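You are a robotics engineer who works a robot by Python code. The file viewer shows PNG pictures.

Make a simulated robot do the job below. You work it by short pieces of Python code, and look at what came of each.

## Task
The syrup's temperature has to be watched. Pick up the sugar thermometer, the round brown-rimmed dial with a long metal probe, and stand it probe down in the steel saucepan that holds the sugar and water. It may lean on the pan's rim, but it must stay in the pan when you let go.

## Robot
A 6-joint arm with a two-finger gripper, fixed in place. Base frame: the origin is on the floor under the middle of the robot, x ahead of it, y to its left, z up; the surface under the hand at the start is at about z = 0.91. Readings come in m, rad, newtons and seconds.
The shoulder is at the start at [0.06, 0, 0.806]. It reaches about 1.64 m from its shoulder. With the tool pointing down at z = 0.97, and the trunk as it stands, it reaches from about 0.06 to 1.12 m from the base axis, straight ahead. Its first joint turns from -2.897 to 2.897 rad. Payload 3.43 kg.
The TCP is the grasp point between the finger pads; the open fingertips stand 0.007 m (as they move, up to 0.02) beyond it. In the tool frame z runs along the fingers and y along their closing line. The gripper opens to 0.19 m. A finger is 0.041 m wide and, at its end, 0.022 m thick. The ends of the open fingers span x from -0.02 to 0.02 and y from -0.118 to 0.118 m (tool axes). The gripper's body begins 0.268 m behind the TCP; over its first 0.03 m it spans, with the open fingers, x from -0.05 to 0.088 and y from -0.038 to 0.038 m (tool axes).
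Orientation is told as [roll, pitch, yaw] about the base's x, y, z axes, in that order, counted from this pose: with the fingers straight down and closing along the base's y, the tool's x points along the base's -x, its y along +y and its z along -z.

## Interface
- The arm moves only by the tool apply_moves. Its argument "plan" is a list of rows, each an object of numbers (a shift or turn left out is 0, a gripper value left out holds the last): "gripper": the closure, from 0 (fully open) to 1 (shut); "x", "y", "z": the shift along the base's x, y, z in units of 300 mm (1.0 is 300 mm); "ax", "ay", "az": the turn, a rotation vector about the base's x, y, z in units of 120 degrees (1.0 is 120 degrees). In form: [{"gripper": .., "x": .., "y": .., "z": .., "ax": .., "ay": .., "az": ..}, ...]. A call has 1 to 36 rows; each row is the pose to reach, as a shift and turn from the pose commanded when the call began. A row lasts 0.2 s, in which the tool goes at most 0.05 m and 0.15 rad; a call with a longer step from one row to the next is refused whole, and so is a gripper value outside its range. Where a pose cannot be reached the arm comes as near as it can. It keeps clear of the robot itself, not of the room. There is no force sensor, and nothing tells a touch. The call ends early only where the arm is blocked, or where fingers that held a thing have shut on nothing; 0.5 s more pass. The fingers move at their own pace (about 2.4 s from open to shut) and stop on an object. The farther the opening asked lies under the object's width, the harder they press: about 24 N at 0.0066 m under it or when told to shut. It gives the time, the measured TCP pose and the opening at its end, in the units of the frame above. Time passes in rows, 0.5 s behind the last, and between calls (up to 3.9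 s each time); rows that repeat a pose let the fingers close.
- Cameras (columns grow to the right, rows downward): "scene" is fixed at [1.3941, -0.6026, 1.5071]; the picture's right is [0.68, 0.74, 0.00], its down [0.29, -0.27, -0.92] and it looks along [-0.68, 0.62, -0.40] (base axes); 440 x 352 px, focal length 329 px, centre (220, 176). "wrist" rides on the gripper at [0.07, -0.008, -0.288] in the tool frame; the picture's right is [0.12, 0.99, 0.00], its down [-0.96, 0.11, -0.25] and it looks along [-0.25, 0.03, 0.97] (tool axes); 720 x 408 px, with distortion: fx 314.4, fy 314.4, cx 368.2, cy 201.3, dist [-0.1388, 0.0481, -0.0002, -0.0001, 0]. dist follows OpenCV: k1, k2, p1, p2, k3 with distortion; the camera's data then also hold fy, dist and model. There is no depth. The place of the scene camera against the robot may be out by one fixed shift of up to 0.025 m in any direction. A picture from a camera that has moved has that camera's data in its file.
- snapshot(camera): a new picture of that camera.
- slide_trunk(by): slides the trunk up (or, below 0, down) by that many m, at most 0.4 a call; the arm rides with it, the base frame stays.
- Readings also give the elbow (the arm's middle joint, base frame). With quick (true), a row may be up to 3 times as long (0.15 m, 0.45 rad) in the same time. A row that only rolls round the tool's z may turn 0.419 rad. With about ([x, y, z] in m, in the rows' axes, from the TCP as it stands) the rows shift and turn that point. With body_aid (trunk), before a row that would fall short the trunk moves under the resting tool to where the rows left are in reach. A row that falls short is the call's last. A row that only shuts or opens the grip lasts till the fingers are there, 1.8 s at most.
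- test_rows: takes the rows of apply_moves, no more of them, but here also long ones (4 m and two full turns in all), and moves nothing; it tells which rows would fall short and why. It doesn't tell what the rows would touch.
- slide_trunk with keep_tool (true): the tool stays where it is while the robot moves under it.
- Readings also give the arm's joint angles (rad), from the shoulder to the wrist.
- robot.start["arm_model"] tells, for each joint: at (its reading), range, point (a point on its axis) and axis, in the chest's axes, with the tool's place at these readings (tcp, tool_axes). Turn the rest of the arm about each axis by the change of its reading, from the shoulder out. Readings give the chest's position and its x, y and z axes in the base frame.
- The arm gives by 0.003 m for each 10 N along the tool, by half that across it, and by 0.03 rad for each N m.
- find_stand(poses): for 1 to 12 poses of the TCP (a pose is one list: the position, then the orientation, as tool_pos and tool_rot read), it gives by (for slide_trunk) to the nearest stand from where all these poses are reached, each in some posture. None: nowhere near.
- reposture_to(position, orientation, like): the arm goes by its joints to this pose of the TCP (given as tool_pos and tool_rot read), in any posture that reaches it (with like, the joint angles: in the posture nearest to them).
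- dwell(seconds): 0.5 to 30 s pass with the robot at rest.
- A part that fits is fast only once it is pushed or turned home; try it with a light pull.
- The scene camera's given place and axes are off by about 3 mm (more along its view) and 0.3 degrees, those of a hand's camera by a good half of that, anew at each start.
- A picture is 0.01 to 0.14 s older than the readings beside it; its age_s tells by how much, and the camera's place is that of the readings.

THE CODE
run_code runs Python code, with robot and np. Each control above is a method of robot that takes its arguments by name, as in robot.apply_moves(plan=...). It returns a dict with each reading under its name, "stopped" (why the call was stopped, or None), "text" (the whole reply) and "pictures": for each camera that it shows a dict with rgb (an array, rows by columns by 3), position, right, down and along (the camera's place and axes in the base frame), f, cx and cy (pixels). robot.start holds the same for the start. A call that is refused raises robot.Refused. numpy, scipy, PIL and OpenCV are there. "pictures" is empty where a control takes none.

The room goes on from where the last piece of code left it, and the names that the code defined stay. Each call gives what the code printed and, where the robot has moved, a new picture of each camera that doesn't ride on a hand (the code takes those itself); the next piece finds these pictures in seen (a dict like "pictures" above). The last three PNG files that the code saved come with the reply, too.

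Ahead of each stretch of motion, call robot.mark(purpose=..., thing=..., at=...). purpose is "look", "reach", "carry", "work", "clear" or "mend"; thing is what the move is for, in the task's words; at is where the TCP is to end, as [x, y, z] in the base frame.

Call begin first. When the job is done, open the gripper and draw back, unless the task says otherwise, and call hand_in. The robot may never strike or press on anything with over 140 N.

Request:
begin()

```text
The code runs in /workdir/runs/start0.
time_s: 0.0
tool_pos: [0.461, -0.3678, 1.349]
tool_rot: [0.0, -0.001, -0.002]
grip_width: 0.1901
joint angles: [0.744, 0.07, 0.0, 1.073, 0.0, 1.998, -0.742]
elbow: [0.1316, -0.0659, 1.5075]
trunk travel left (down, up): [-0.181, 0.059]
chest position: [0.0002, -0.0001, 0.8064]
chest axes: [[1.0, -0.0002, 0.0], [0.0002, 1.0, 0.0001], [0.0, -0.0001, 1.0]]
at 0 s; pictures: scene
```

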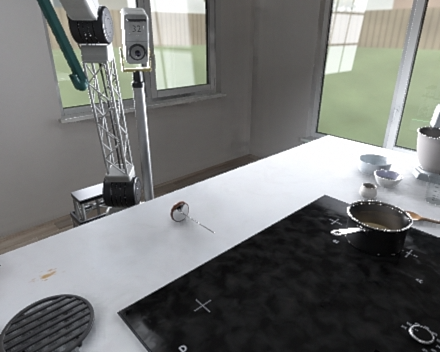

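```python
import cv2, json
from PIL import Image
print(robot.start.keys())
print(robot.start['text'])
print(robot.start['arm_model'])
s=robot.snapshot(camera='scene'); w=robot.snapshot(camera='wrist')
print(w['text'])
S0=s['pictures']['scene']; W0=w['pictures']['wrist']
for p in (S0,W0): print({k:v for k,v in p.items() if k!='rgb'})
def save(p,name,box=None,z=3):
    im=Image.fromarray(np.asarray(p['rgb']).astype(np.uint8))
    if box: im=im.crop(box)
    im=im.resize((int(im.width*z),int(im.height*z)),Image.BICUBIC); im.save(name)
save(S0,'s0.png'); save(W0,'w0.png',z=2)
```

```text
dict_keys(['stopped', 'text', 'time_s', 'tool_pos', 'tool_rot', 'grip_width', 'joint angles', 'elbow', 'trunk travel left (down, up)', 'chest position', 'chest axes', 'pictures', 'arm_model'])
time_s: 0.0
tool_pos: [0.461, -0.3678, 1.349]
tool_rot: [0.0, -0.001, -0.002]
grip_width: 0.1901
joint angles: [0.744, 0.07, 0.0, 1.073, 0.0, 1.998, -0.742]
elbow: [0.1316, -0.0659, 1.5075]
trunk travel left (down, up): [-0.181, 0.059]
chest position: [0.0002, -0.0001, 0.8064]
chest axes: [[1.0, -0.0002, 0.0], [0.0002, 1.0, 0.0001], [0.0, -0.0001, 1.0]]
{'at': [0.74299, 0.06999, 0.0, 1.07268, 0.0, 1.99893, -0.74264], 'range': [[-2.86234, 2.86234], [-1.46608, 2.05949], [0.0, 0.0], [0.03491, 2.56563], [-2.86234, 2.86234], [-2.00713, 2.00713], [-3.00197, 3.00197]], 'point': [[0.06, 0.0, -0.2143], [0.06, 0.0, 0.0001], [0.0709, -0.01, 0.2119], [0.1314, -0.0655, 0.7026], [0.2267, -0.1531, 0.814], [0.4601, -0.3675, 0.9587], [0.4601, -0.3675, 0.8887]], 'axis': [[0.0, -0.0001, -1.0], [0.6765, 0.7364, 0.0], [0.0, 0.0, 0.0], [0.6765, 0.7364, 0.0], [0.67, -0.6154, 0.4152], [0.6765, 0.7365, 0.0], [0.0001, -0.0001, -1.0]], 'slides': [False, False, False, False, False, False, False], 'tcp': [0.4602, -0.3675, 0.5437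], 'tool_axes': [[-1.0, 0.0004, -0.0001], [0.0004, 1.0, -0.0001], [0.0001, -0.0001, -1.0]]}
taken
{'position': array([ 1.3941, -0.6026,  1.5071]), 'right': array([0.6764, 0.7365, 0.    ]), 'down': array([ 0.2927, -0.2688, -0.9177]), 'along': array([-0.6759,  0.6207, -0.3973]), 'f': 329.4, 'cx': 220.0, 'cy': 176.0, 'age_s': 0.027}
{'position': array([ 0.3899, -0.3751,  1.6375]), 'right': array([-1.176e-01,  9.931e-01,  5.000e-04]), 'down': array([0.9623, 0.1138, 0.2471]), 'along': array([ 0.2454,  0.0297, -0.969 ]), 'f': 314.4, 'cx': 368.2, 'cy': 201.3, 'fy': 314.4, 'dist': array([-1.388e-01,  4.810e-02, -2.000e-04, -1.000e-04,  0.000e+00]), 'model': 'radial', 'age_s': 0.044}
at 0 s; pictures: s0.png, w0.png
```

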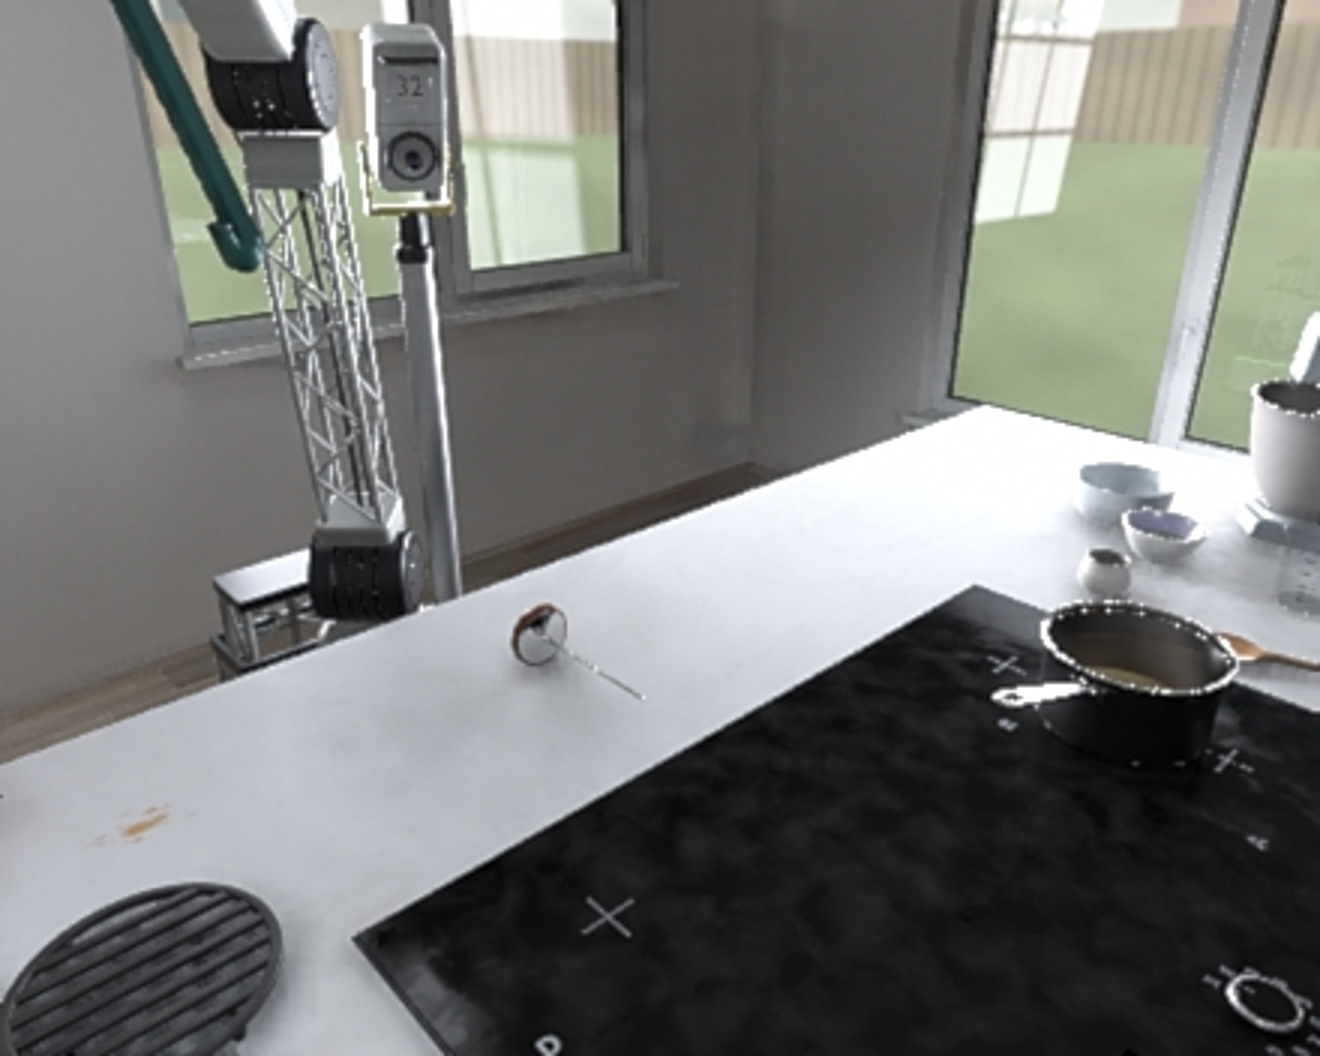

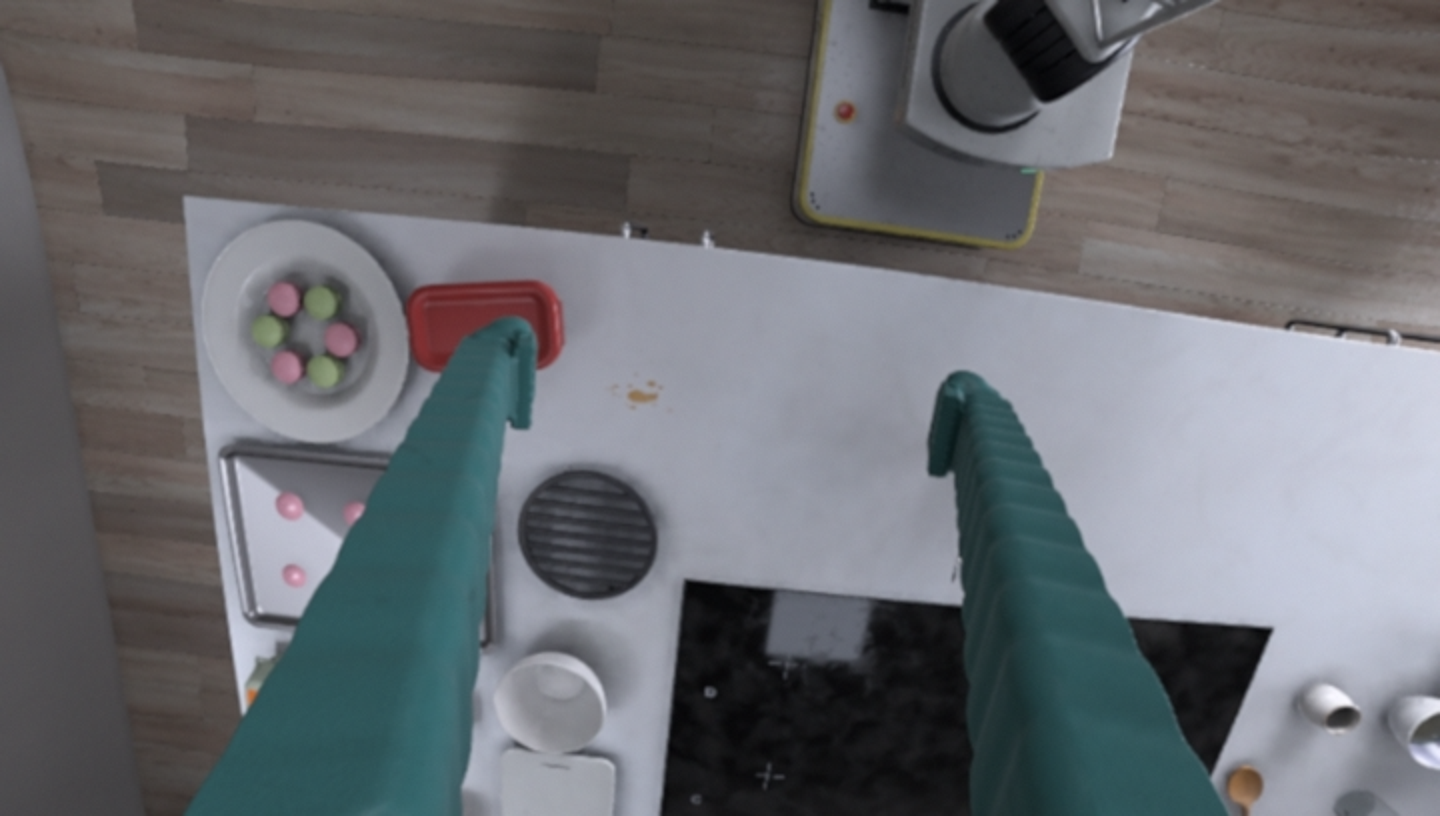

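```python
def ray(p,u,v):
    if 'dist' in p:
        K=np.array([[p['f'],0,p['cx']],[0,p['fy'],p['cy']],[0,0,1]])
        x,y=cv2.undistortPointsIter(np.array([[[u,v]]],float),K,np.array(p['dist']),None,None,(3,100,1e-9))[0,0]
    else: x,y=(u-p['cx'])/p['f'],(v-p['cy'])/p['f']
    d=p['along']+x*p['right']+y*p['down']; return d/np.linalg.norm(d)
def onz(p,u,v,z=0.91):
    d=ray(p,u,v); return p['position']+d*(z-p['position'][2])/d[2]
def proj(p,X):
    X=np.atleast_2d(X)-p['position']; z=X@p['along']; x=X@p['right']/z; y=X@p['down']/z
    if 'dist' in p:
        k1,k2,p1,p2,k3=p['dist']; r=x*x+y*y; s=1+k1*r+k2*r*r
        x,y=x*s+2*p1*x*y+p2*(r+2*x*x), y*s+p1*(r+2*y*y)+2*p2*x*y
    return np.c_[p['cx']+p['f']*x,p['cy']+p['f']*y]
def tri(*obs):
    A=np.zeros((3,3));b=np.zeros(3)
    for p,u,v in obs:
        d=ray(p,u,v);M=np.eye(3)-np.outer(d,d);A+=M;b+=M@p['position']
    X=np.linalg.solve(A,b)
    return X,[np.linalg.norm(np.cross(X-p['position'],ray(p,u,v))) for p,u,v in obs]
np.set_printoptions(precision=4,suppress=True)
def avg(cam,n=8):
    ps=[robot.snapshot(camera=cam)['pictures'][cam] for i in range(n)]
    p=dict(ps[-1]); p['rgb']=np.mean([q['rgb'] for q in ps],0); return p
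S0=avg('scene')
save(S0,'a.png',(160,190,230,245),14)
save(S0,'b.png',(320,175,440,275),10)
print('tip',onz(S0,214.5,232.5),onz(W0,476.5,290), 'dial bottom',onz(S0,178,222))
print('hob corner',tri((S0,118,312.5),(W0,342,289.5)),tri((S0,324.5,195),(W0,636,313.5)),tri((S0,48,274.5),(W0,321,198)))
```

```text
tip [0.7084 0.0027 0.91  ] [ 0.7815 -0.0391  0.91  ] dial bottom [ 0.5745 -0.0466  0.91  ]
hob corner (array([ 0.8141, -0.3909,  0.917 ]), [np.float64(0.001704842300099189), np.float64(0.0017048423000991606)]) (array([0.8204, 0.4693, 0.9202]), [np.float64(0.010611657721219584), np.float64(0.010611657721219669)]) (array([ 0.5757, -0.4657,  0.9229]), [np.float64(0.0015498084922210627), np.float64(0.0015498084922211152)])
at 0 s; pictures: a.png, b.png
```

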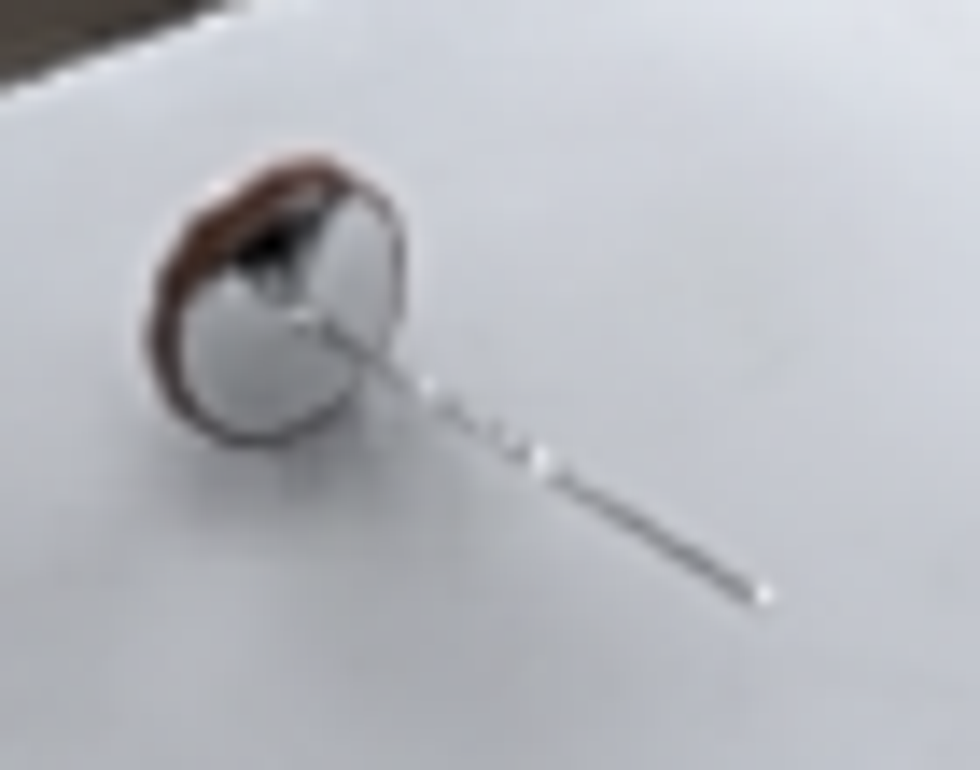

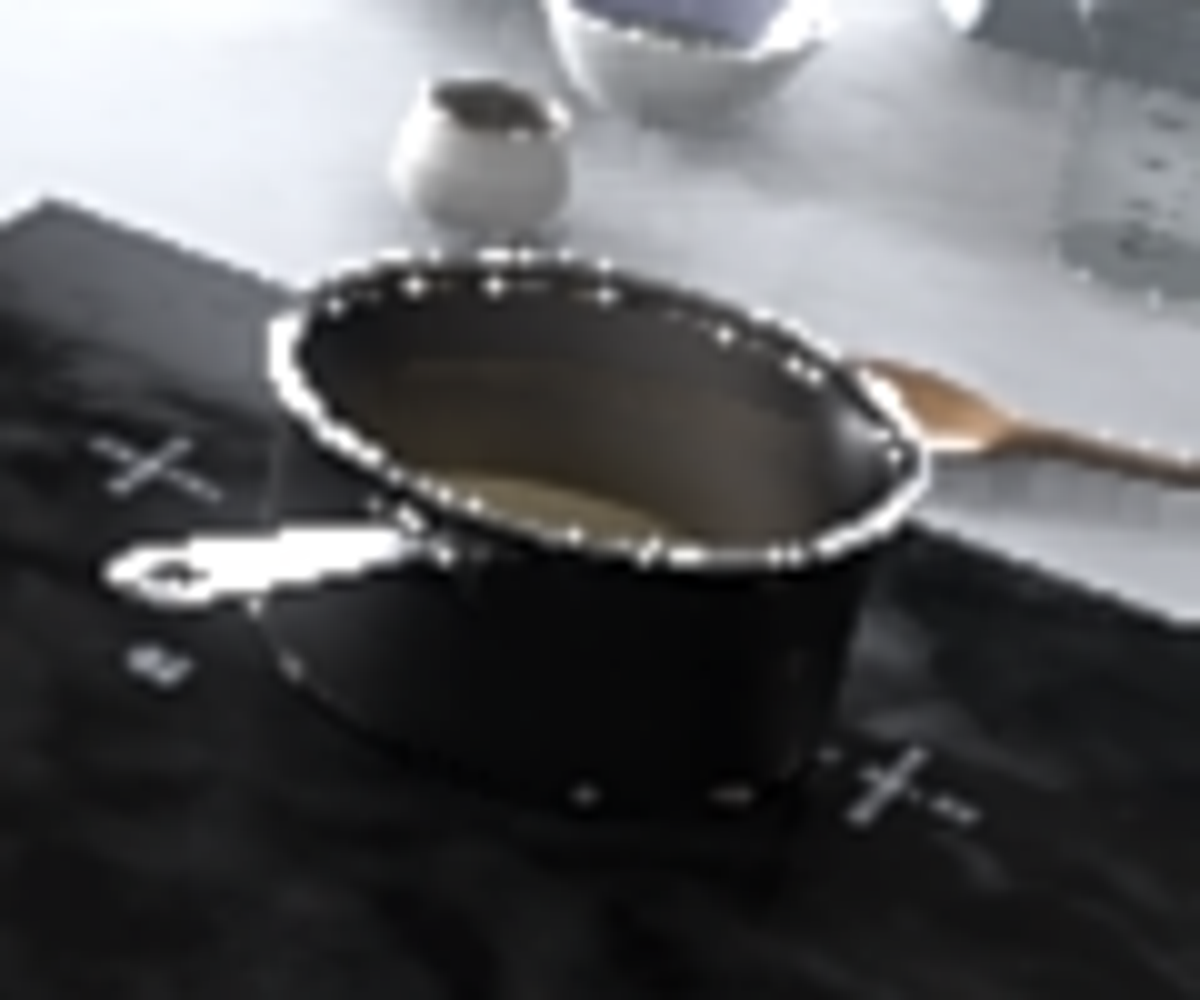

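```python
W0=avg('wrist')
save(W0,'a.png',(450,230,530,320),12)
print(tri((S0,214.1,232),(W0,476.5,290)))
save(W0,'b.png',(520,280,720,408),6)
save(W0,'c.png',(280,170,460,408),5)
```

```text
(array([ 0.7607, -0.0527,  0.9559]), [np.float64(0.0072560009772194844), np.float64(0.007256000977219259)])
at 0 s; pictures: a.png, b.png, c.png
```

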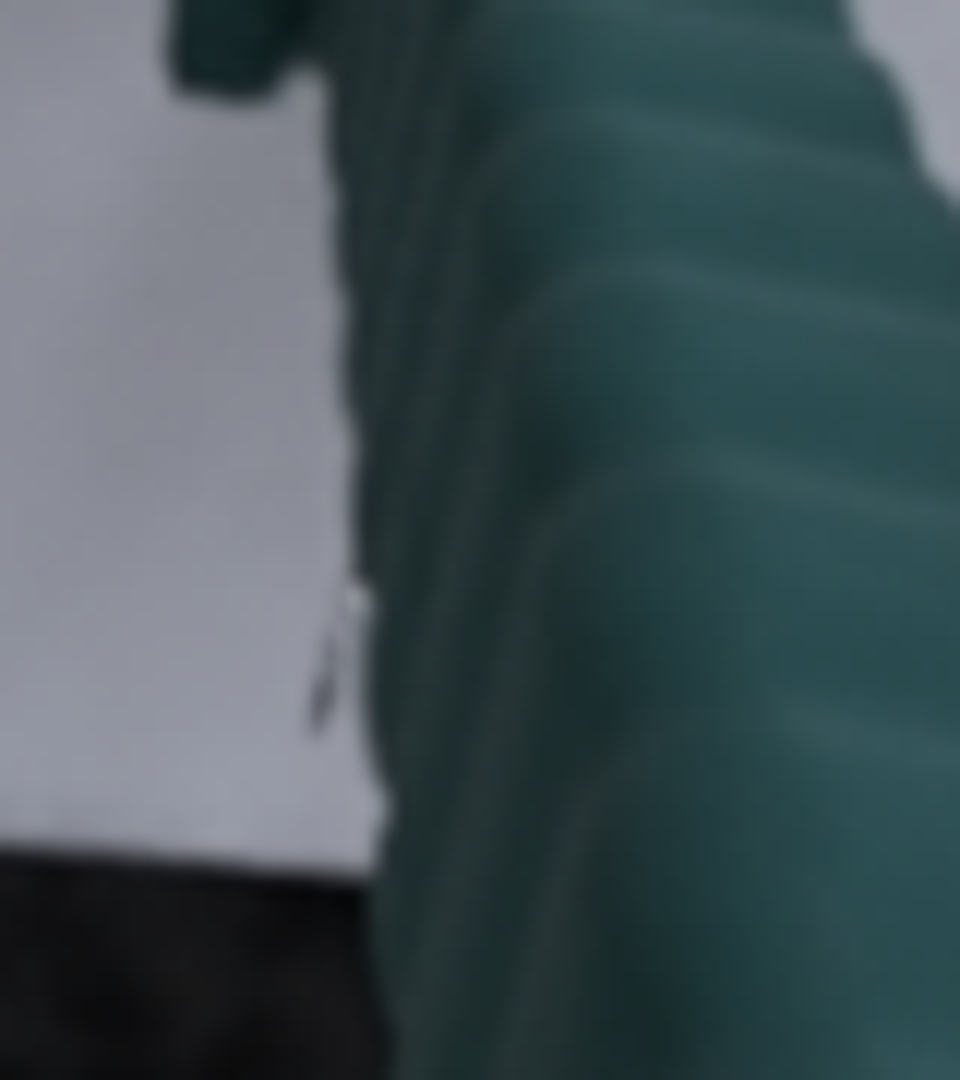

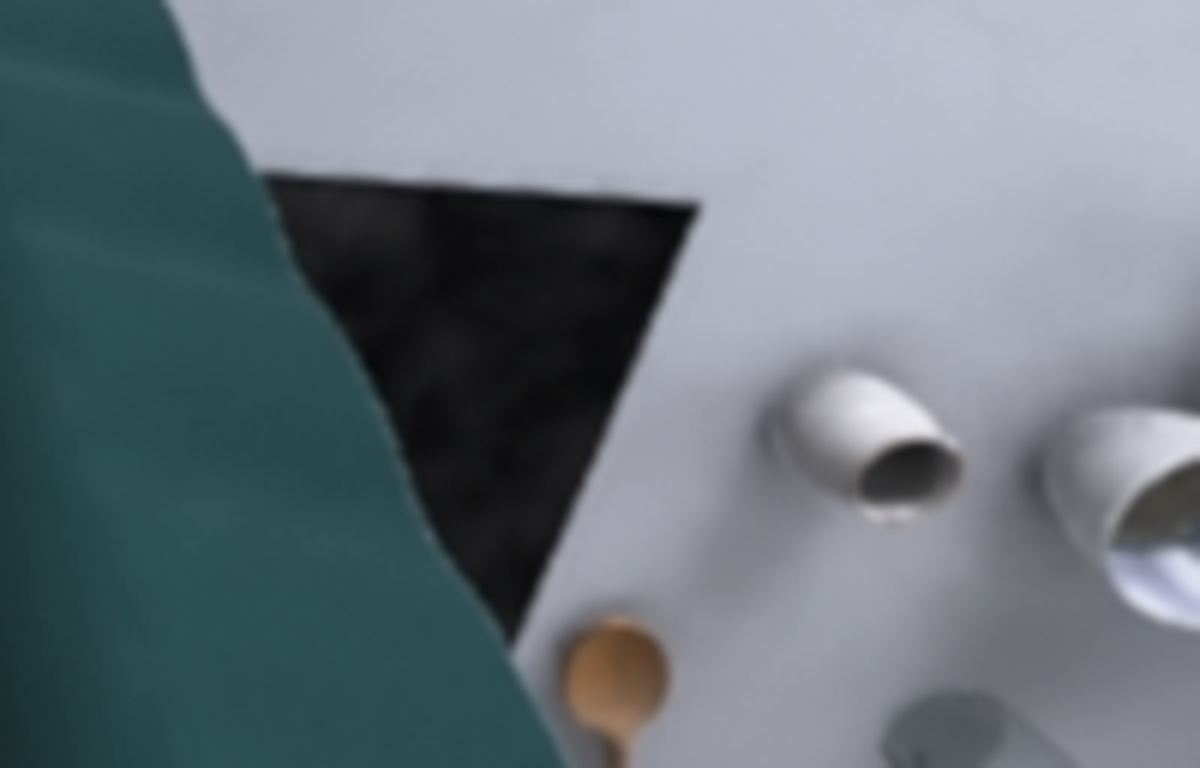

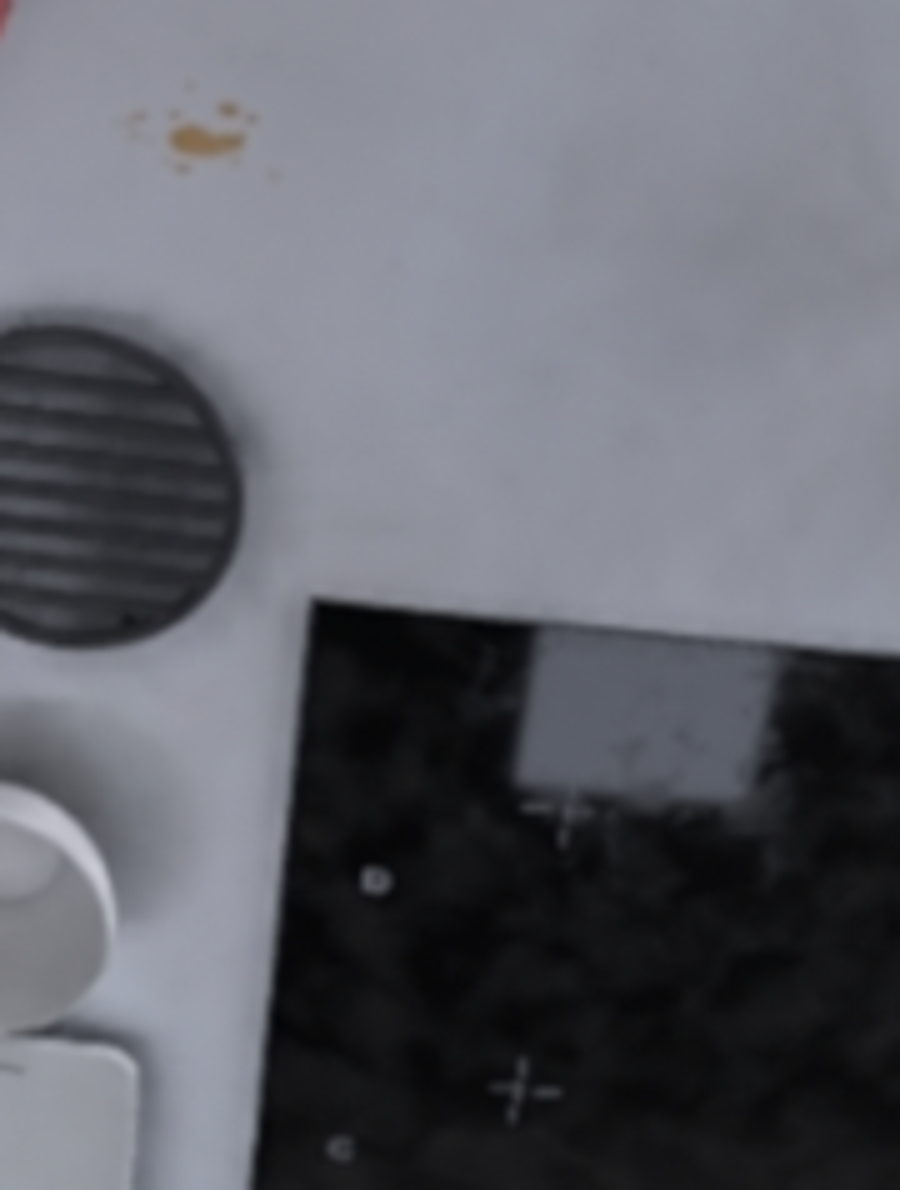

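```python
from scipy.optimize import least_squares
from scipy.spatial.transform import Rotation as Rot, Slerp
def zp(box,z,pts): return [(box[0]+x/z-0.5,box[1]+y/z-0.5) for x,y in pts]
rimS=zp((320,175),10,[(280,345),(300,400),(345,440),(440,490),(575,535),(690,556),(790,555),(860,530),(905,495),(922,455),(890,395),(765,318),(605,268),(500,256),(400,260),(320,285)])
botS=zp((320,175),10,[(255,605),(290,665),(585,795),(730,795)])
for z in (0.99,1.0,1.01,1.02,1.03):
    P=np.array([onz(S0,u,v,z) for u,v in rimS])
    r=least_squares(lambda q:np.hypot(P[:,0]-q[0],P[:,1]-q[1])-q[2],[1,0.3,0.09])
    B=np.array([onz(S0,u,v,0.925) for u,v in botS])
    print(z,r.x,np.std(r.fun),np.hypot(*(B[:,:2]-r.x[:2]).T))
for z in (0.945,0.955):print(onz(S0,179,211,z),onz(S0,214.1,232,z))
R0=np.diag([-1.,1,-1])
def Rof(rpy): return Rot.from_euler('xyz',rpy)
cur={'p':np.array(robot.start['tool_pos']),'R':Rof([0,0,0])}
def row(p,R,g=None):
    d=(np.array(p)-cur['p'])/0.3; a=(R*cur['R'].inv()).as_rotvec()/np.radians(120)
    r=dict(x=d[0],y=d[1],z=d[2],ax=a[0],ay=a[1],az=a[2])
    if g is not None: r['gripper']=g
    return {k:float(v) for k,v in r.items()}
for deg in (30,40,50):
    a=np.radians(deg); R=Rof([0,-a,0]); g=np.array([0.585,-0.05,0.945]); zt=R.apply([0,0,-1])
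    print(deg,zt,robot.test_rows(plan=[row(g-0.1*zt,R),row(g,R),row(g+[0,0,0.15],R),row([1.0,0.26,1.2],Rof([0,-a+0.8,0.3])),row([1.0,0.26,1.02],Rof([0,-a+0.6,0.3]))])['text'])
```

```text
0.99 [1.0679 0.3694 0.092 ] 0.001148669977418919 [0.104  0.1156 0.1246 0.1177]
1.0 [1.0742 0.3506 0.0903] 0.0011264562861131794 [0.0925 0.0997 0.1051 0.1009]
1.01 [1.0805 0.3318 0.0885] 0.0011042425948074542 [0.0841 0.0855 0.0858 0.0853]
1.02 [1.0868 0.313  0.0867] 0.001082028903501728 [0.0798 0.0739 0.0668 0.0719]
1.03 [1.0931 0.2942 0.0849] 0.0010598152121960196 [0.0804 0.0664 0.0483 0.0621]
[ 0.566  -0.0341  0.945 ] [ 0.7457 -0.0319  0.945 ]
[ 0.5807 -0.0442  0.955 ] [ 0.7572 -0.042   0.955 ]
30 [ 0.5    0.    -0.866] would fall short: row 1, 2, 3, 4, 5 (row 1: the arm would meet the robot's body; short by 0.301 m and 0.349 rad; another posture of the arm reaches the last pose; with body_aid the robot looks for a place from which the rows are in reach)
40 [ 0.6428  0.     -0.766 ] would fall short: row 1, 2, 3, 4, 5 (row 1: the arm would meet the robot's body; short by 0.345 m and 0.524 rad; another posture of the arm reaches the last pose; with body_aid the robot looks for a place from which the rows are in reach)
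50 [ 0.766   0.     -0.6428] would fall short: row 1, 2, 3, 4 (row 1: the arm would meet the robot's body; short by 0.371 m and 0.698 rad; another posture of the arm reaches the last pose; with body_aid the robot looks for a place from which the rows are in reach)
at 0 s; pictures: scene
```

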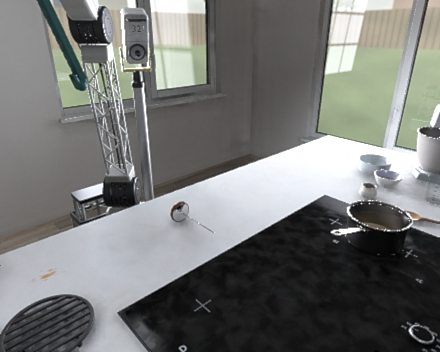

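```python
M=robot.start['arm_model']; chest=np.array(robot.start['chest position'])
def fk(q,ch=None):
    ch=chest if ch is None else ch
    R=np.eye(3);t=np.zeros(3);pts=[]
    for i in range(7):
        ax=np.array(M['axis'][i]);pt=np.array(M['point'][i]);pts.append(R@pt+t+ch)
        if np.linalg.norm(ax)<.5: continue
        Ri=Rot.from_rotvec(ax/np.linalg.norm(ax)*(q[i]-M['at'][i])).as_matrix()
        t=t+R@(pt-Ri@pt);R=R@Ri
    return R@np.array(M['tcp'])+t+ch,Rot.from_matrix(R),pts
def ik(p,R,q0=None,ch=None):
    q0=np.array(M['at']) if q0 is None else np.array(q0)
    def f(q):
        a,b,_=fk(q,ch);return np.r_[a-p,0.3*(b*R.inv()).as_rotvec(),q[2]]
    r=least_squares(f,q0);return r.x,np.linalg.norm(r.fun)
g=np.array([0.585,-0.05,0.945])
for deg in (0,10,20,30,40,50):
    a=np.radians(deg); R=Rof([0,-a,0])
    for dz in (0,0.1):
        q,e=ik(g+[0,0,dz],R)
        print(deg,dz,q,round(e,4),robot.test_rows(plan=[row(g+[0,0,dz],R)])['text'][:200])
    print('  ',robot.find_stand(poses=[[*g,0,-a,0],[*(g+[0,0,.1]),0,-a,0]])['text'])
```

```text
0 0 [ 0.0949 -0.016   0.      1.9849 -0.0001  1.1727 -0.0945] 0.0 every row is in reach
0 0.1 [ 0.0949 -0.0454  0.      1.8169 -0.0001  1.3701 -0.0945] 0.0 every row is in reach
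   by: 0.0
10 0 [ 0.1099 -0.1142  0.      2.0963  0.0227  0.9861 -0.1204] 0.0 every row is in reach
10 0.1 [ 0.1099 -0.1458 -0.      1.9258  0.0204  1.1882 -0.1155] 0.0 every row is in reach
   by: 0.0
20 0 [ 0.1297 -0.2063 -0.      2.2144  0.0623  0.7881 -0.1656] 0.0 every row is in reach
20 0.1 [ 0.1297 -0.2427  0.      2.0423  0.0526  0.9963 -0.1503] 0.0 every row is in reach
   by: 0.0
30 0 [ 0.1561 -0.2882  0.      2.3383  0.1427  0.5778 -0.2549] 0.0 every row is in reach
30 0.1 [ 0.1561 -0.3328  0.      2.165   0.1091  0.794  -0.2118] 0.0 every row is in reach
   by: 0.0
40 0 [ 0.1912 -0.354  -0.      2.4674  0.3542  0.3596 -0.4802] 0.0 would fall short: row 1 (row 1: the arm would meet the robot's body; short by 0.379 m and 0.489 rad; another posture of the arm reaches the last pose; with body_aid the robot looks for a place from wh
40 0.1 [ 0.1912 -0.412  -0.      2.293   0.2236  0.583  -0.3345] 0.0 would fall short: row 1 (row 1: the arm would meet the robot's body; short by 0.316 m and 0.489 rad; another posture of the arm reaches the last pose; with body_aid the robot looks for a place from wh
   by: 0.0
50 0 [ 0.2368 -0.3937 -0.      2.6014  1.1814  0.1955 -1.3281] 0.0 would fall short: row 1 (row 1: the arm would meet the robot's body; short by 0.407 m and 0.663 rad; the last pose is in reach with the trunk moved by -0.05 m; with body_aid the robot looks for a plac
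50 0.1 [ 0.2369 -0.4741  0.      2.4253  0.5113  0.3761 -0.6346] 0.0 would fall short: row 1 (row 1: the arm would meet the robot's body; short by 0.344 m and 0.663 rad; another posture of the arm reaches the last pose; with body_aid the robot looks for a place from wh
   by: -0.1
at 0 s; pictures: scene
```

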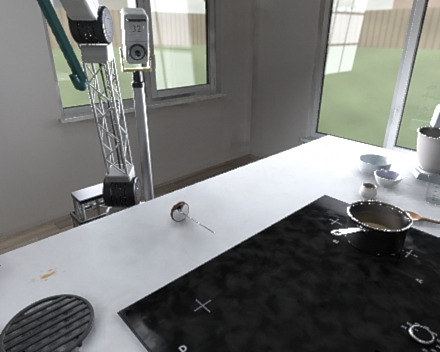

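```python
Rs=Rof(robot.start['tool_rot']); ps=np.array(robot.start['tool_pos'])
def camat(p,R):
    D=R*Rs.inv(); c=dict(W0); c['position']=np.array(p)+D.apply(W0['position']-ps)
    for k in ('right','down','along'): c[k]=D.apply(W0[k])
    return c
pre=g+np.array([-0.035,0,0.10])
im=np.ascontiguousarray(W0['rgb'].astype(np.uint8)); im=cv2.resize(im,None,fx=2,fy=2)
th=np.linspace(0,2*np.pi,40)
for s,col in zip((0.3,0.5,0.65,0.8,1.0),[(255,0,0),(0,255,0),(0,0,255),(255,255,0),(255,0,255)]):
    c=camat(ps+(pre-ps)*s,Rof([0,-np.radians(30)*s,0]))
    a=proj(c,[g,g+[0.18,0,0]]); b=proj(c,np.c_[1.08+.088*np.cos(th),.33+.088*np.sin(th),1.0+0*th])
    cv2.polylines(im,[(a*2).astype(np.int32),(b*2).astype(np.int32)],False,col,2)
Image.fromarray(im).save('a.png')
```

```text
at 0 s; pictures: a.png
```

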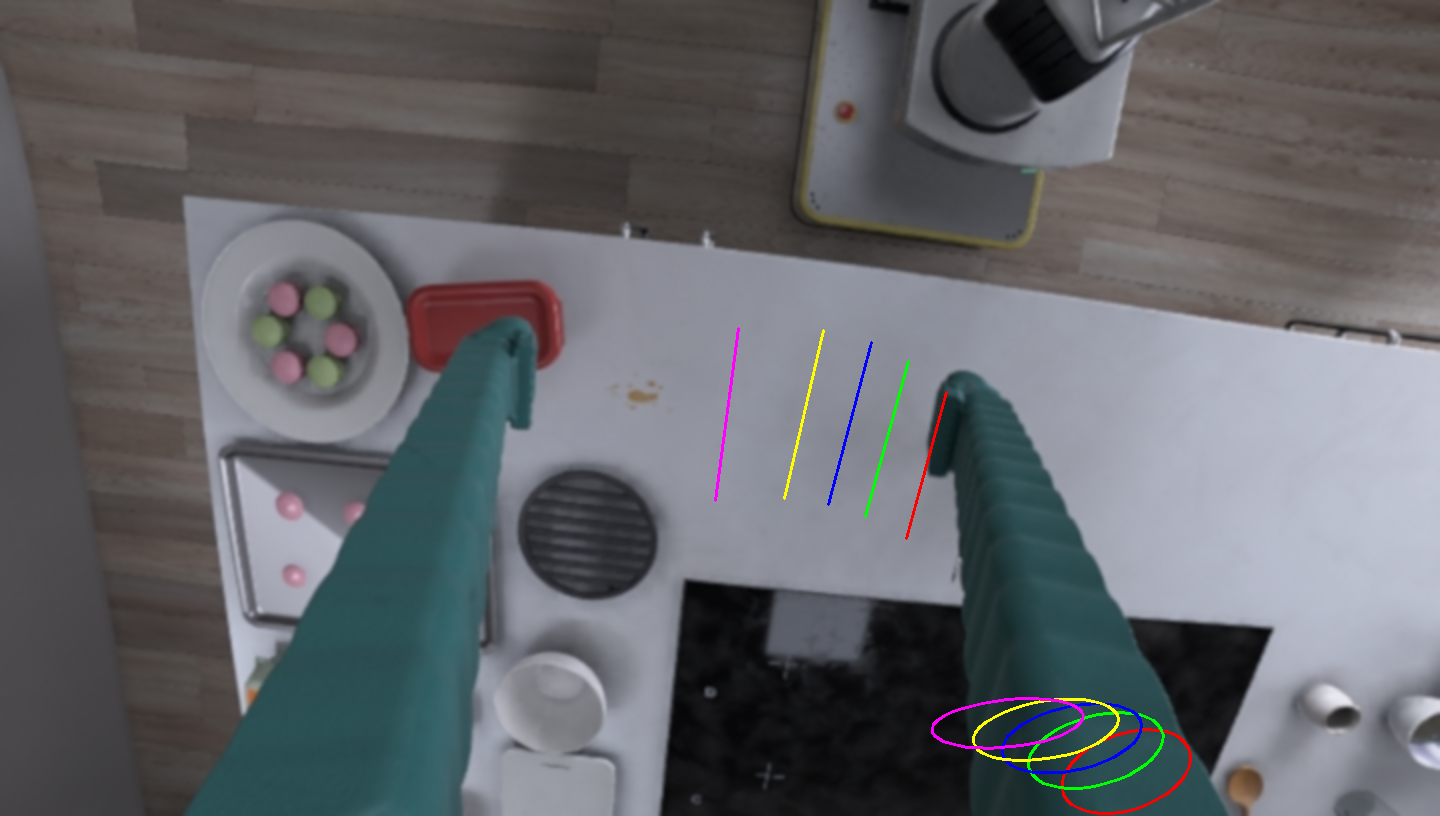

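```python
cur['g']=0.0
def path(way,vmax=0.04,wmax=0.11,ease=True,nmin=1):
    # way: list of (p,R,g); smooth curve through them
    from scipy.interpolate import PchipInterpolator
    P=np.array([cur['p']]+[np.array(w[0],float) for w in way]); Rl=[cur['R']]+[w[1] for w in way]; G=[cur['g']]+[w[2] for w in way]
    L=[max(np.linalg.norm(P[i+1]-P[i])/vmax,(Rl[i+1]*Rl[i].inv()).magnitude()/wmax,1e-3) for i in range(len(way))]
    T=np.r_[0,np.cumsum(L)]; f=PchipInterpolator(T,P); sl=Slerp(T,Rot.concatenate(Rl))
    n=max(int(np.ceil(T[-1]))+(2 if ease else 0),nmin)
    wts=np.ones(n)
    if ease and n>=4: wts[0]=wts[-1]=0.33; wts[1]=wts[-2]=0.7
    ts=np.minimum(np.cumsum(wts)/wts.sum()*T[-1],T[-1])
    return [(f(t),sl(t),float(np.interp(t,T,G))) for t in ts]
def run(pl,test=False,**kw):
    rows=[row(*w) for w in pl]
    if test: print(len(rows),robot.test_rows(plan=rows)['text']); return
    r=robot.apply_moves(plan=rows,**kw); print(r['text'])
    cur['p']=np.array(pl[-1][0]);cur['R']=pl[-1][1];cur['g']=pl[-1][2]
    return r
s=0.68
p1=ps+(pre-ps)*s
robot.mark(purpose='reach',thing='sugar thermometer',at=[0.585,-0.05,0.945])
r=run(path([(p1,Rof([0,-np.radians(30)*s,0]),0.1)]))
W1=avg('wrist'); save(W1,'a.png',z=2); save(W1,'b.png',(370,140,480,270),8)
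```

```text
time_s: 1.6
tool_pos: [0.4928, -0.246, 1.2334]
tool_rot: [-0.001, -0.193, -0.002]
grip_width: 0.1785
joint angles: [0.606, -0.164, 0.0, 1.573, 0.106, 1.573, -0.595]
elbow: [0.0046, 0.0404, 1.5096]
out of reach, approached as far as the arm can: row 6 (row 6: the arm would meet the robot's body; short by 0.02 m and 0.017 rad)
joints allow a turn about the tool's z of: [3.491, -2.269]
trunk travel left (down, up): [-0.181, 0.059]
chest position: [0.0002, -0.0, 0.8064]
chest axes: [[1.0, -0.0001, 0.0], [0.0001, 1.0, 0.0], [0.0, 0.0, 1.0]]
at 2 s; pictures: scene, a.png, b.png
```

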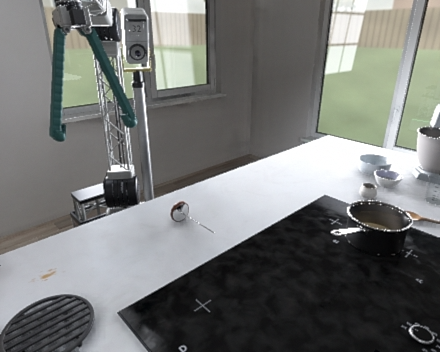

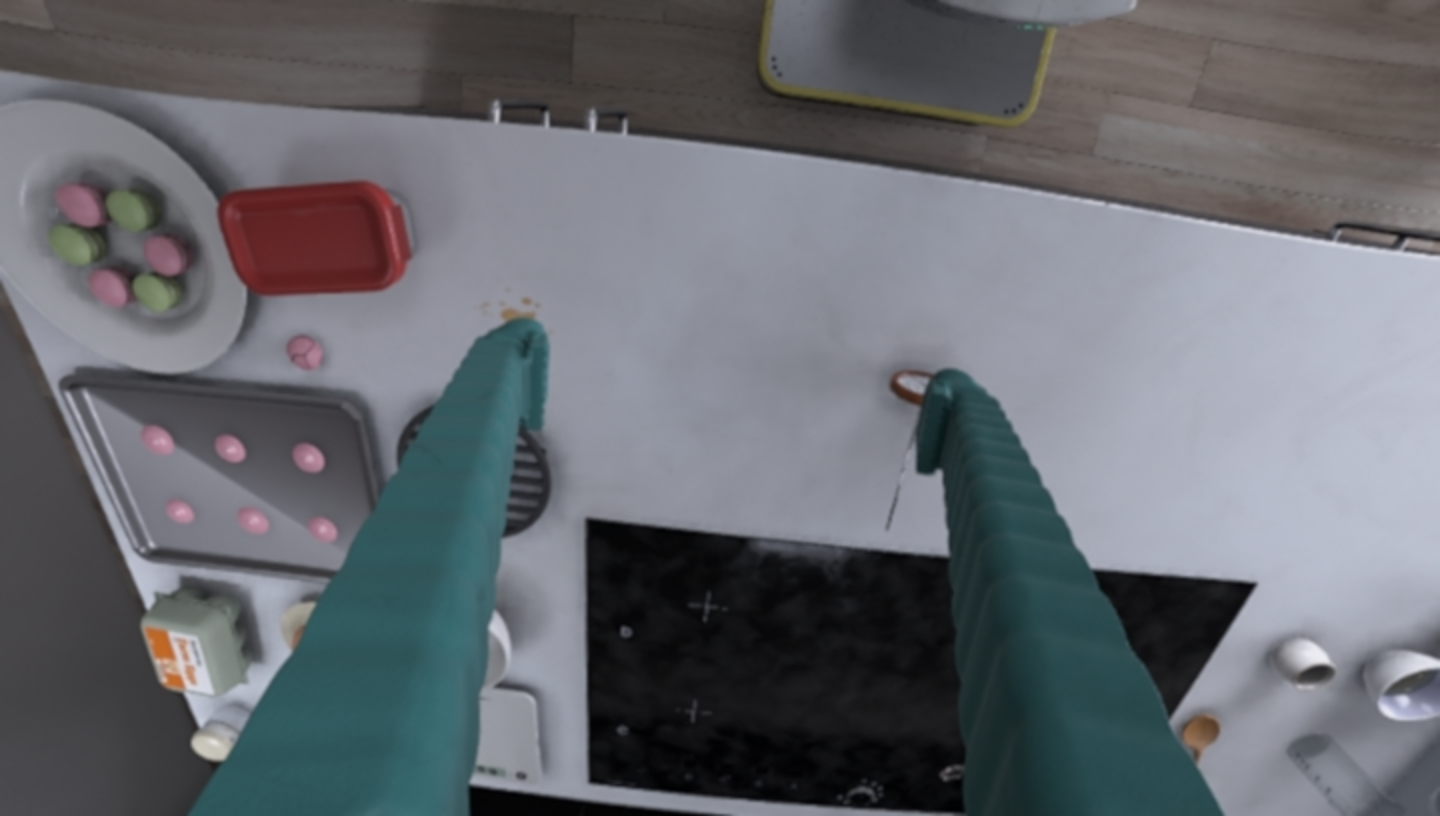

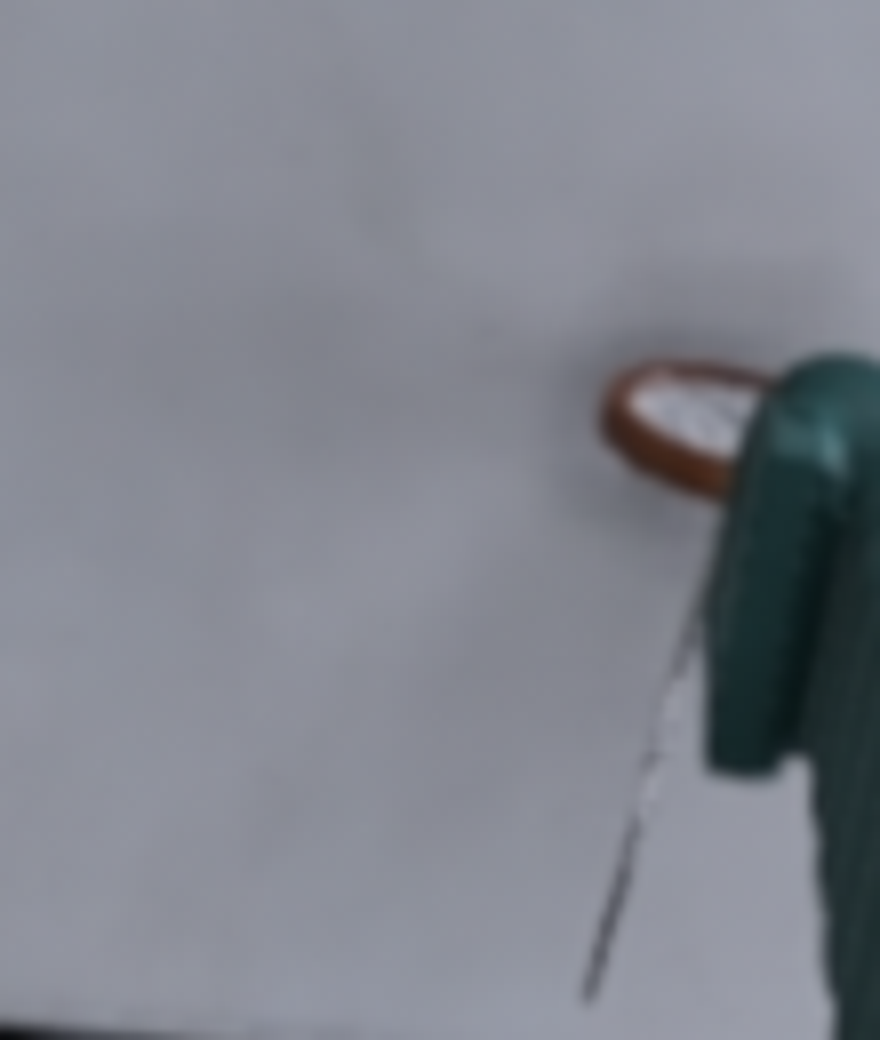

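```python
cur['p']=np.array(r['tool_pos']);cur['R']=Rof([0,-0.192,0]);cur['g']=0.06
print(tri((W0,476,290.7),(W1,443.1,264.8)))
print('hob',tri((W0,341.7,289.1),(W1,292.7,258.5)),tri((W0,636.5,313.6),(W1,628,291)),tri((W0,384,387.7),(W1,346.5,355.5)),tri((W0,354.7,345.7),(W1,312.7,315.3)),tri((W0,325.2,191.3),(W1,263,150)))
for z in (0.915,0.93,0.945,0.955): print(z,onz(W1,443.1,264.8,z),onz(W0,476,290.7,z),onz(W1,460,194,z),onz(W1,444.8,191,z))
pre=np.array([0.555,-0.05,1.02])
pl=path([([0.535,-0.13,1.13],Rof([0,-0.3,0]),0.18),(pre,Rof([0,-np.radians(28),0]),0.3)])
for w_ in pl: print(w_[0],ik(w_[0],w_[1])[0])
run(pl,test=True)
```

```text
(array([ 0.7672, -0.054 ,  0.9407]), [np.float64(0.00016108517212385198), np.float64(0.00016108517212374383)])
hob (array([ 0.8185, -0.3932,  0.9081]), [np.float64(0.0008117567378062374), np.float64(0.0008117567378061193)]) (array([0.8156, 0.4605, 0.9156]), [np.float64(0.00012381261332064031), np.float64(0.0001238126133203057)]) (array([ 1.1313, -0.2399,  0.9161]), [np.float64(0.00017188168793990413), np.float64(0.0001718816879400864)]) (array([ 0.9946, -0.3408,  0.9082]), [np.float64(0.000608292516164969), np.float64(0.0006082925161650578)]) (array([ 0.5639, -0.4572,  0.9055]), [np.float64(0.0010616325084913864), np.float64(0.0010616325084916488)])
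0.915 [ 0.7855 -0.0448  0.915 ] [ 0.7809 -0.0423  0.915 ] [ 0.6062 -0.0495  0.915 ] [ 0.6036 -0.0823  0.915 ]
0.93 [ 0.7749 -0.05    0.93  ] [ 0.7728 -0.0492  0.93  ] [ 0.6001 -0.0547  0.93  ] [ 0.5976 -0.0866  0.93  ]
0.945 [ 0.7642 -0.0553  0.945 ] [ 0.7647 -0.0561  0.945 ] [ 0.5941 -0.0599  0.945 ] [ 0.5917 -0.091   0.945 ]
0.955 [ 0.7572 -0.0589  0.955 ] [ 0.7593 -0.0607  0.955 ] [ 0.59   -0.0633  0.955 ] [ 0.5877 -0.0939  0.955 ]
[ 0.4967 -0.2363  1.2265] [ 0.5887 -0.1724 -0.      1.5977  0.1106  1.5493 -0.5814]
[ 0.5047 -0.2163  1.2113] [ 0.5473 -0.1915 -0.      1.6469  0.1128  1.5    -0.5445]
[ 0.5153 -0.1888  1.1883] [ 0.4882 -0.2164  0.      1.7172  0.114   1.4267 -0.4921]
[ 0.5247 -0.1625  1.1639] [ 0.4294 -0.2386 -0.      1.7874  0.1129  1.3502 -0.4404]
[ 0.5327 -0.1376  1.1384] [ 0.3717 -0.2583  0.      1.8576  0.1096  1.2708 -0.3894]
[ 0.5396 -0.114   1.1115] [ 0.3209 -0.2849 -0.      1.9396  0.1127  1.1704 -0.3479]
[ 0.5456 -0.0916  1.0829] [ 0.2713 -0.3123 -0.      2.0284  0.116   1.0556 -0.3092]
[ 0.5508 -0.0705  1.0526] [ 0.2198 -0.3355  0.      2.1189  0.1147  0.9342 -0.2678]
[ 0.5538 -0.0564  1.0306] [ 0.1828 -0.3488  0.      2.1832  0.1106  0.8451 -0.2364]
[ 0.555 -0.05   1.02 ] [ 0.165  -0.3542 -0.      2.2137  0.1074  0.8018 -0.2205]
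10 every row is in reach
at 2 s; pictures: scene
```

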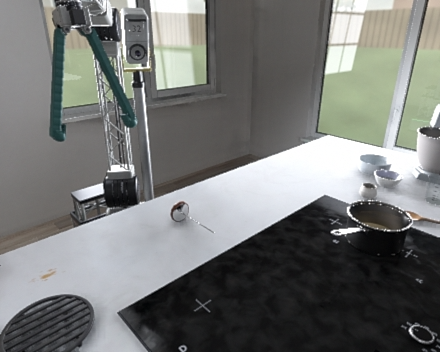

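```python
pre=np.array([0.565,-0.06,1.005])
pl=path([([0.555,-0.15,1.14],Rof([0,-0.28,0]),0.18),(pre,Rof([0,-np.radians(30),0]),0.3)])
for dx in (0,-0.01,-0.02,-0.03,-0.05):
    run([(w_[0]+[dx*min(1,i/2),0,0],w_[1],w_[2]) for i,w_ in enumerate(pl)],test=True)
g=np.array([0.594,-0.06,0.943])
for deg in (32,35,38,40,42):
    run(pl+[(g,Rof([0,-np.radians(deg),0]),0.3)],test=True)
```

```text
10 every row is in reach
10 every row is in reach
10 every row is in reach
10 every row is in reach
10 would fall short: row 2, 3 (row 2: the arm would meet the robot's body; short by 0.012 m and 0.0 rad; another posture of the arm reaches the last pose; with body_aid the robot looks for a place from which the rows are in reach)
11 every row is in reach
11 every row is in reach
11 every row is in reach
11 every row is in reach
11 every row is in reach
at 2 s; pictures: scene
```

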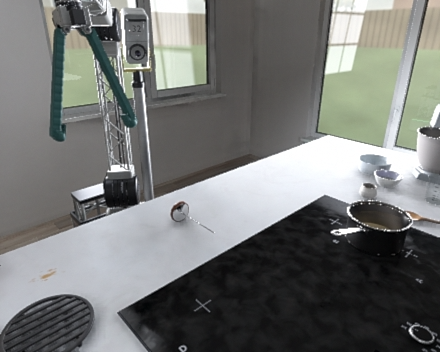

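```python
robot.mark(purpose='reach',thing='sugar thermometer',at=[0.594,-0.06,0.943])
r=run(pl)
W2=avg('wrist'); S2=avg('scene'); save(W2,'a.png',z=2); save(W2,'b.png',(310,140,430,280),8); save(S2,'c.png',(120,130,240,250),8)
```

```text
time_s: 4.2
tool_pos: [0.565, -0.0616, 1.006]
tool_rot: [0.0, -0.531, -0.005]
grip_width: 0.135
joint angles: [0.199, -0.353, 0.0, 2.257, 0.15, 0.719, -0.281]
elbow: [-0.1314, 0.045, 1.4846]
joints allow a turn about the tool's z of: [3.316, -2.618]
trunk travel left (down, up): [-0.181, 0.059]
chest position: [0.0002, -0.0, 0.8064]
chest axes: [[1.0, 0.0, 0.0], [0.0, 1.0, -0.0001], [0.0, 0.0001, 1.0]]
at 4 s; pictures: scene, a.png, b.png, c.png
```

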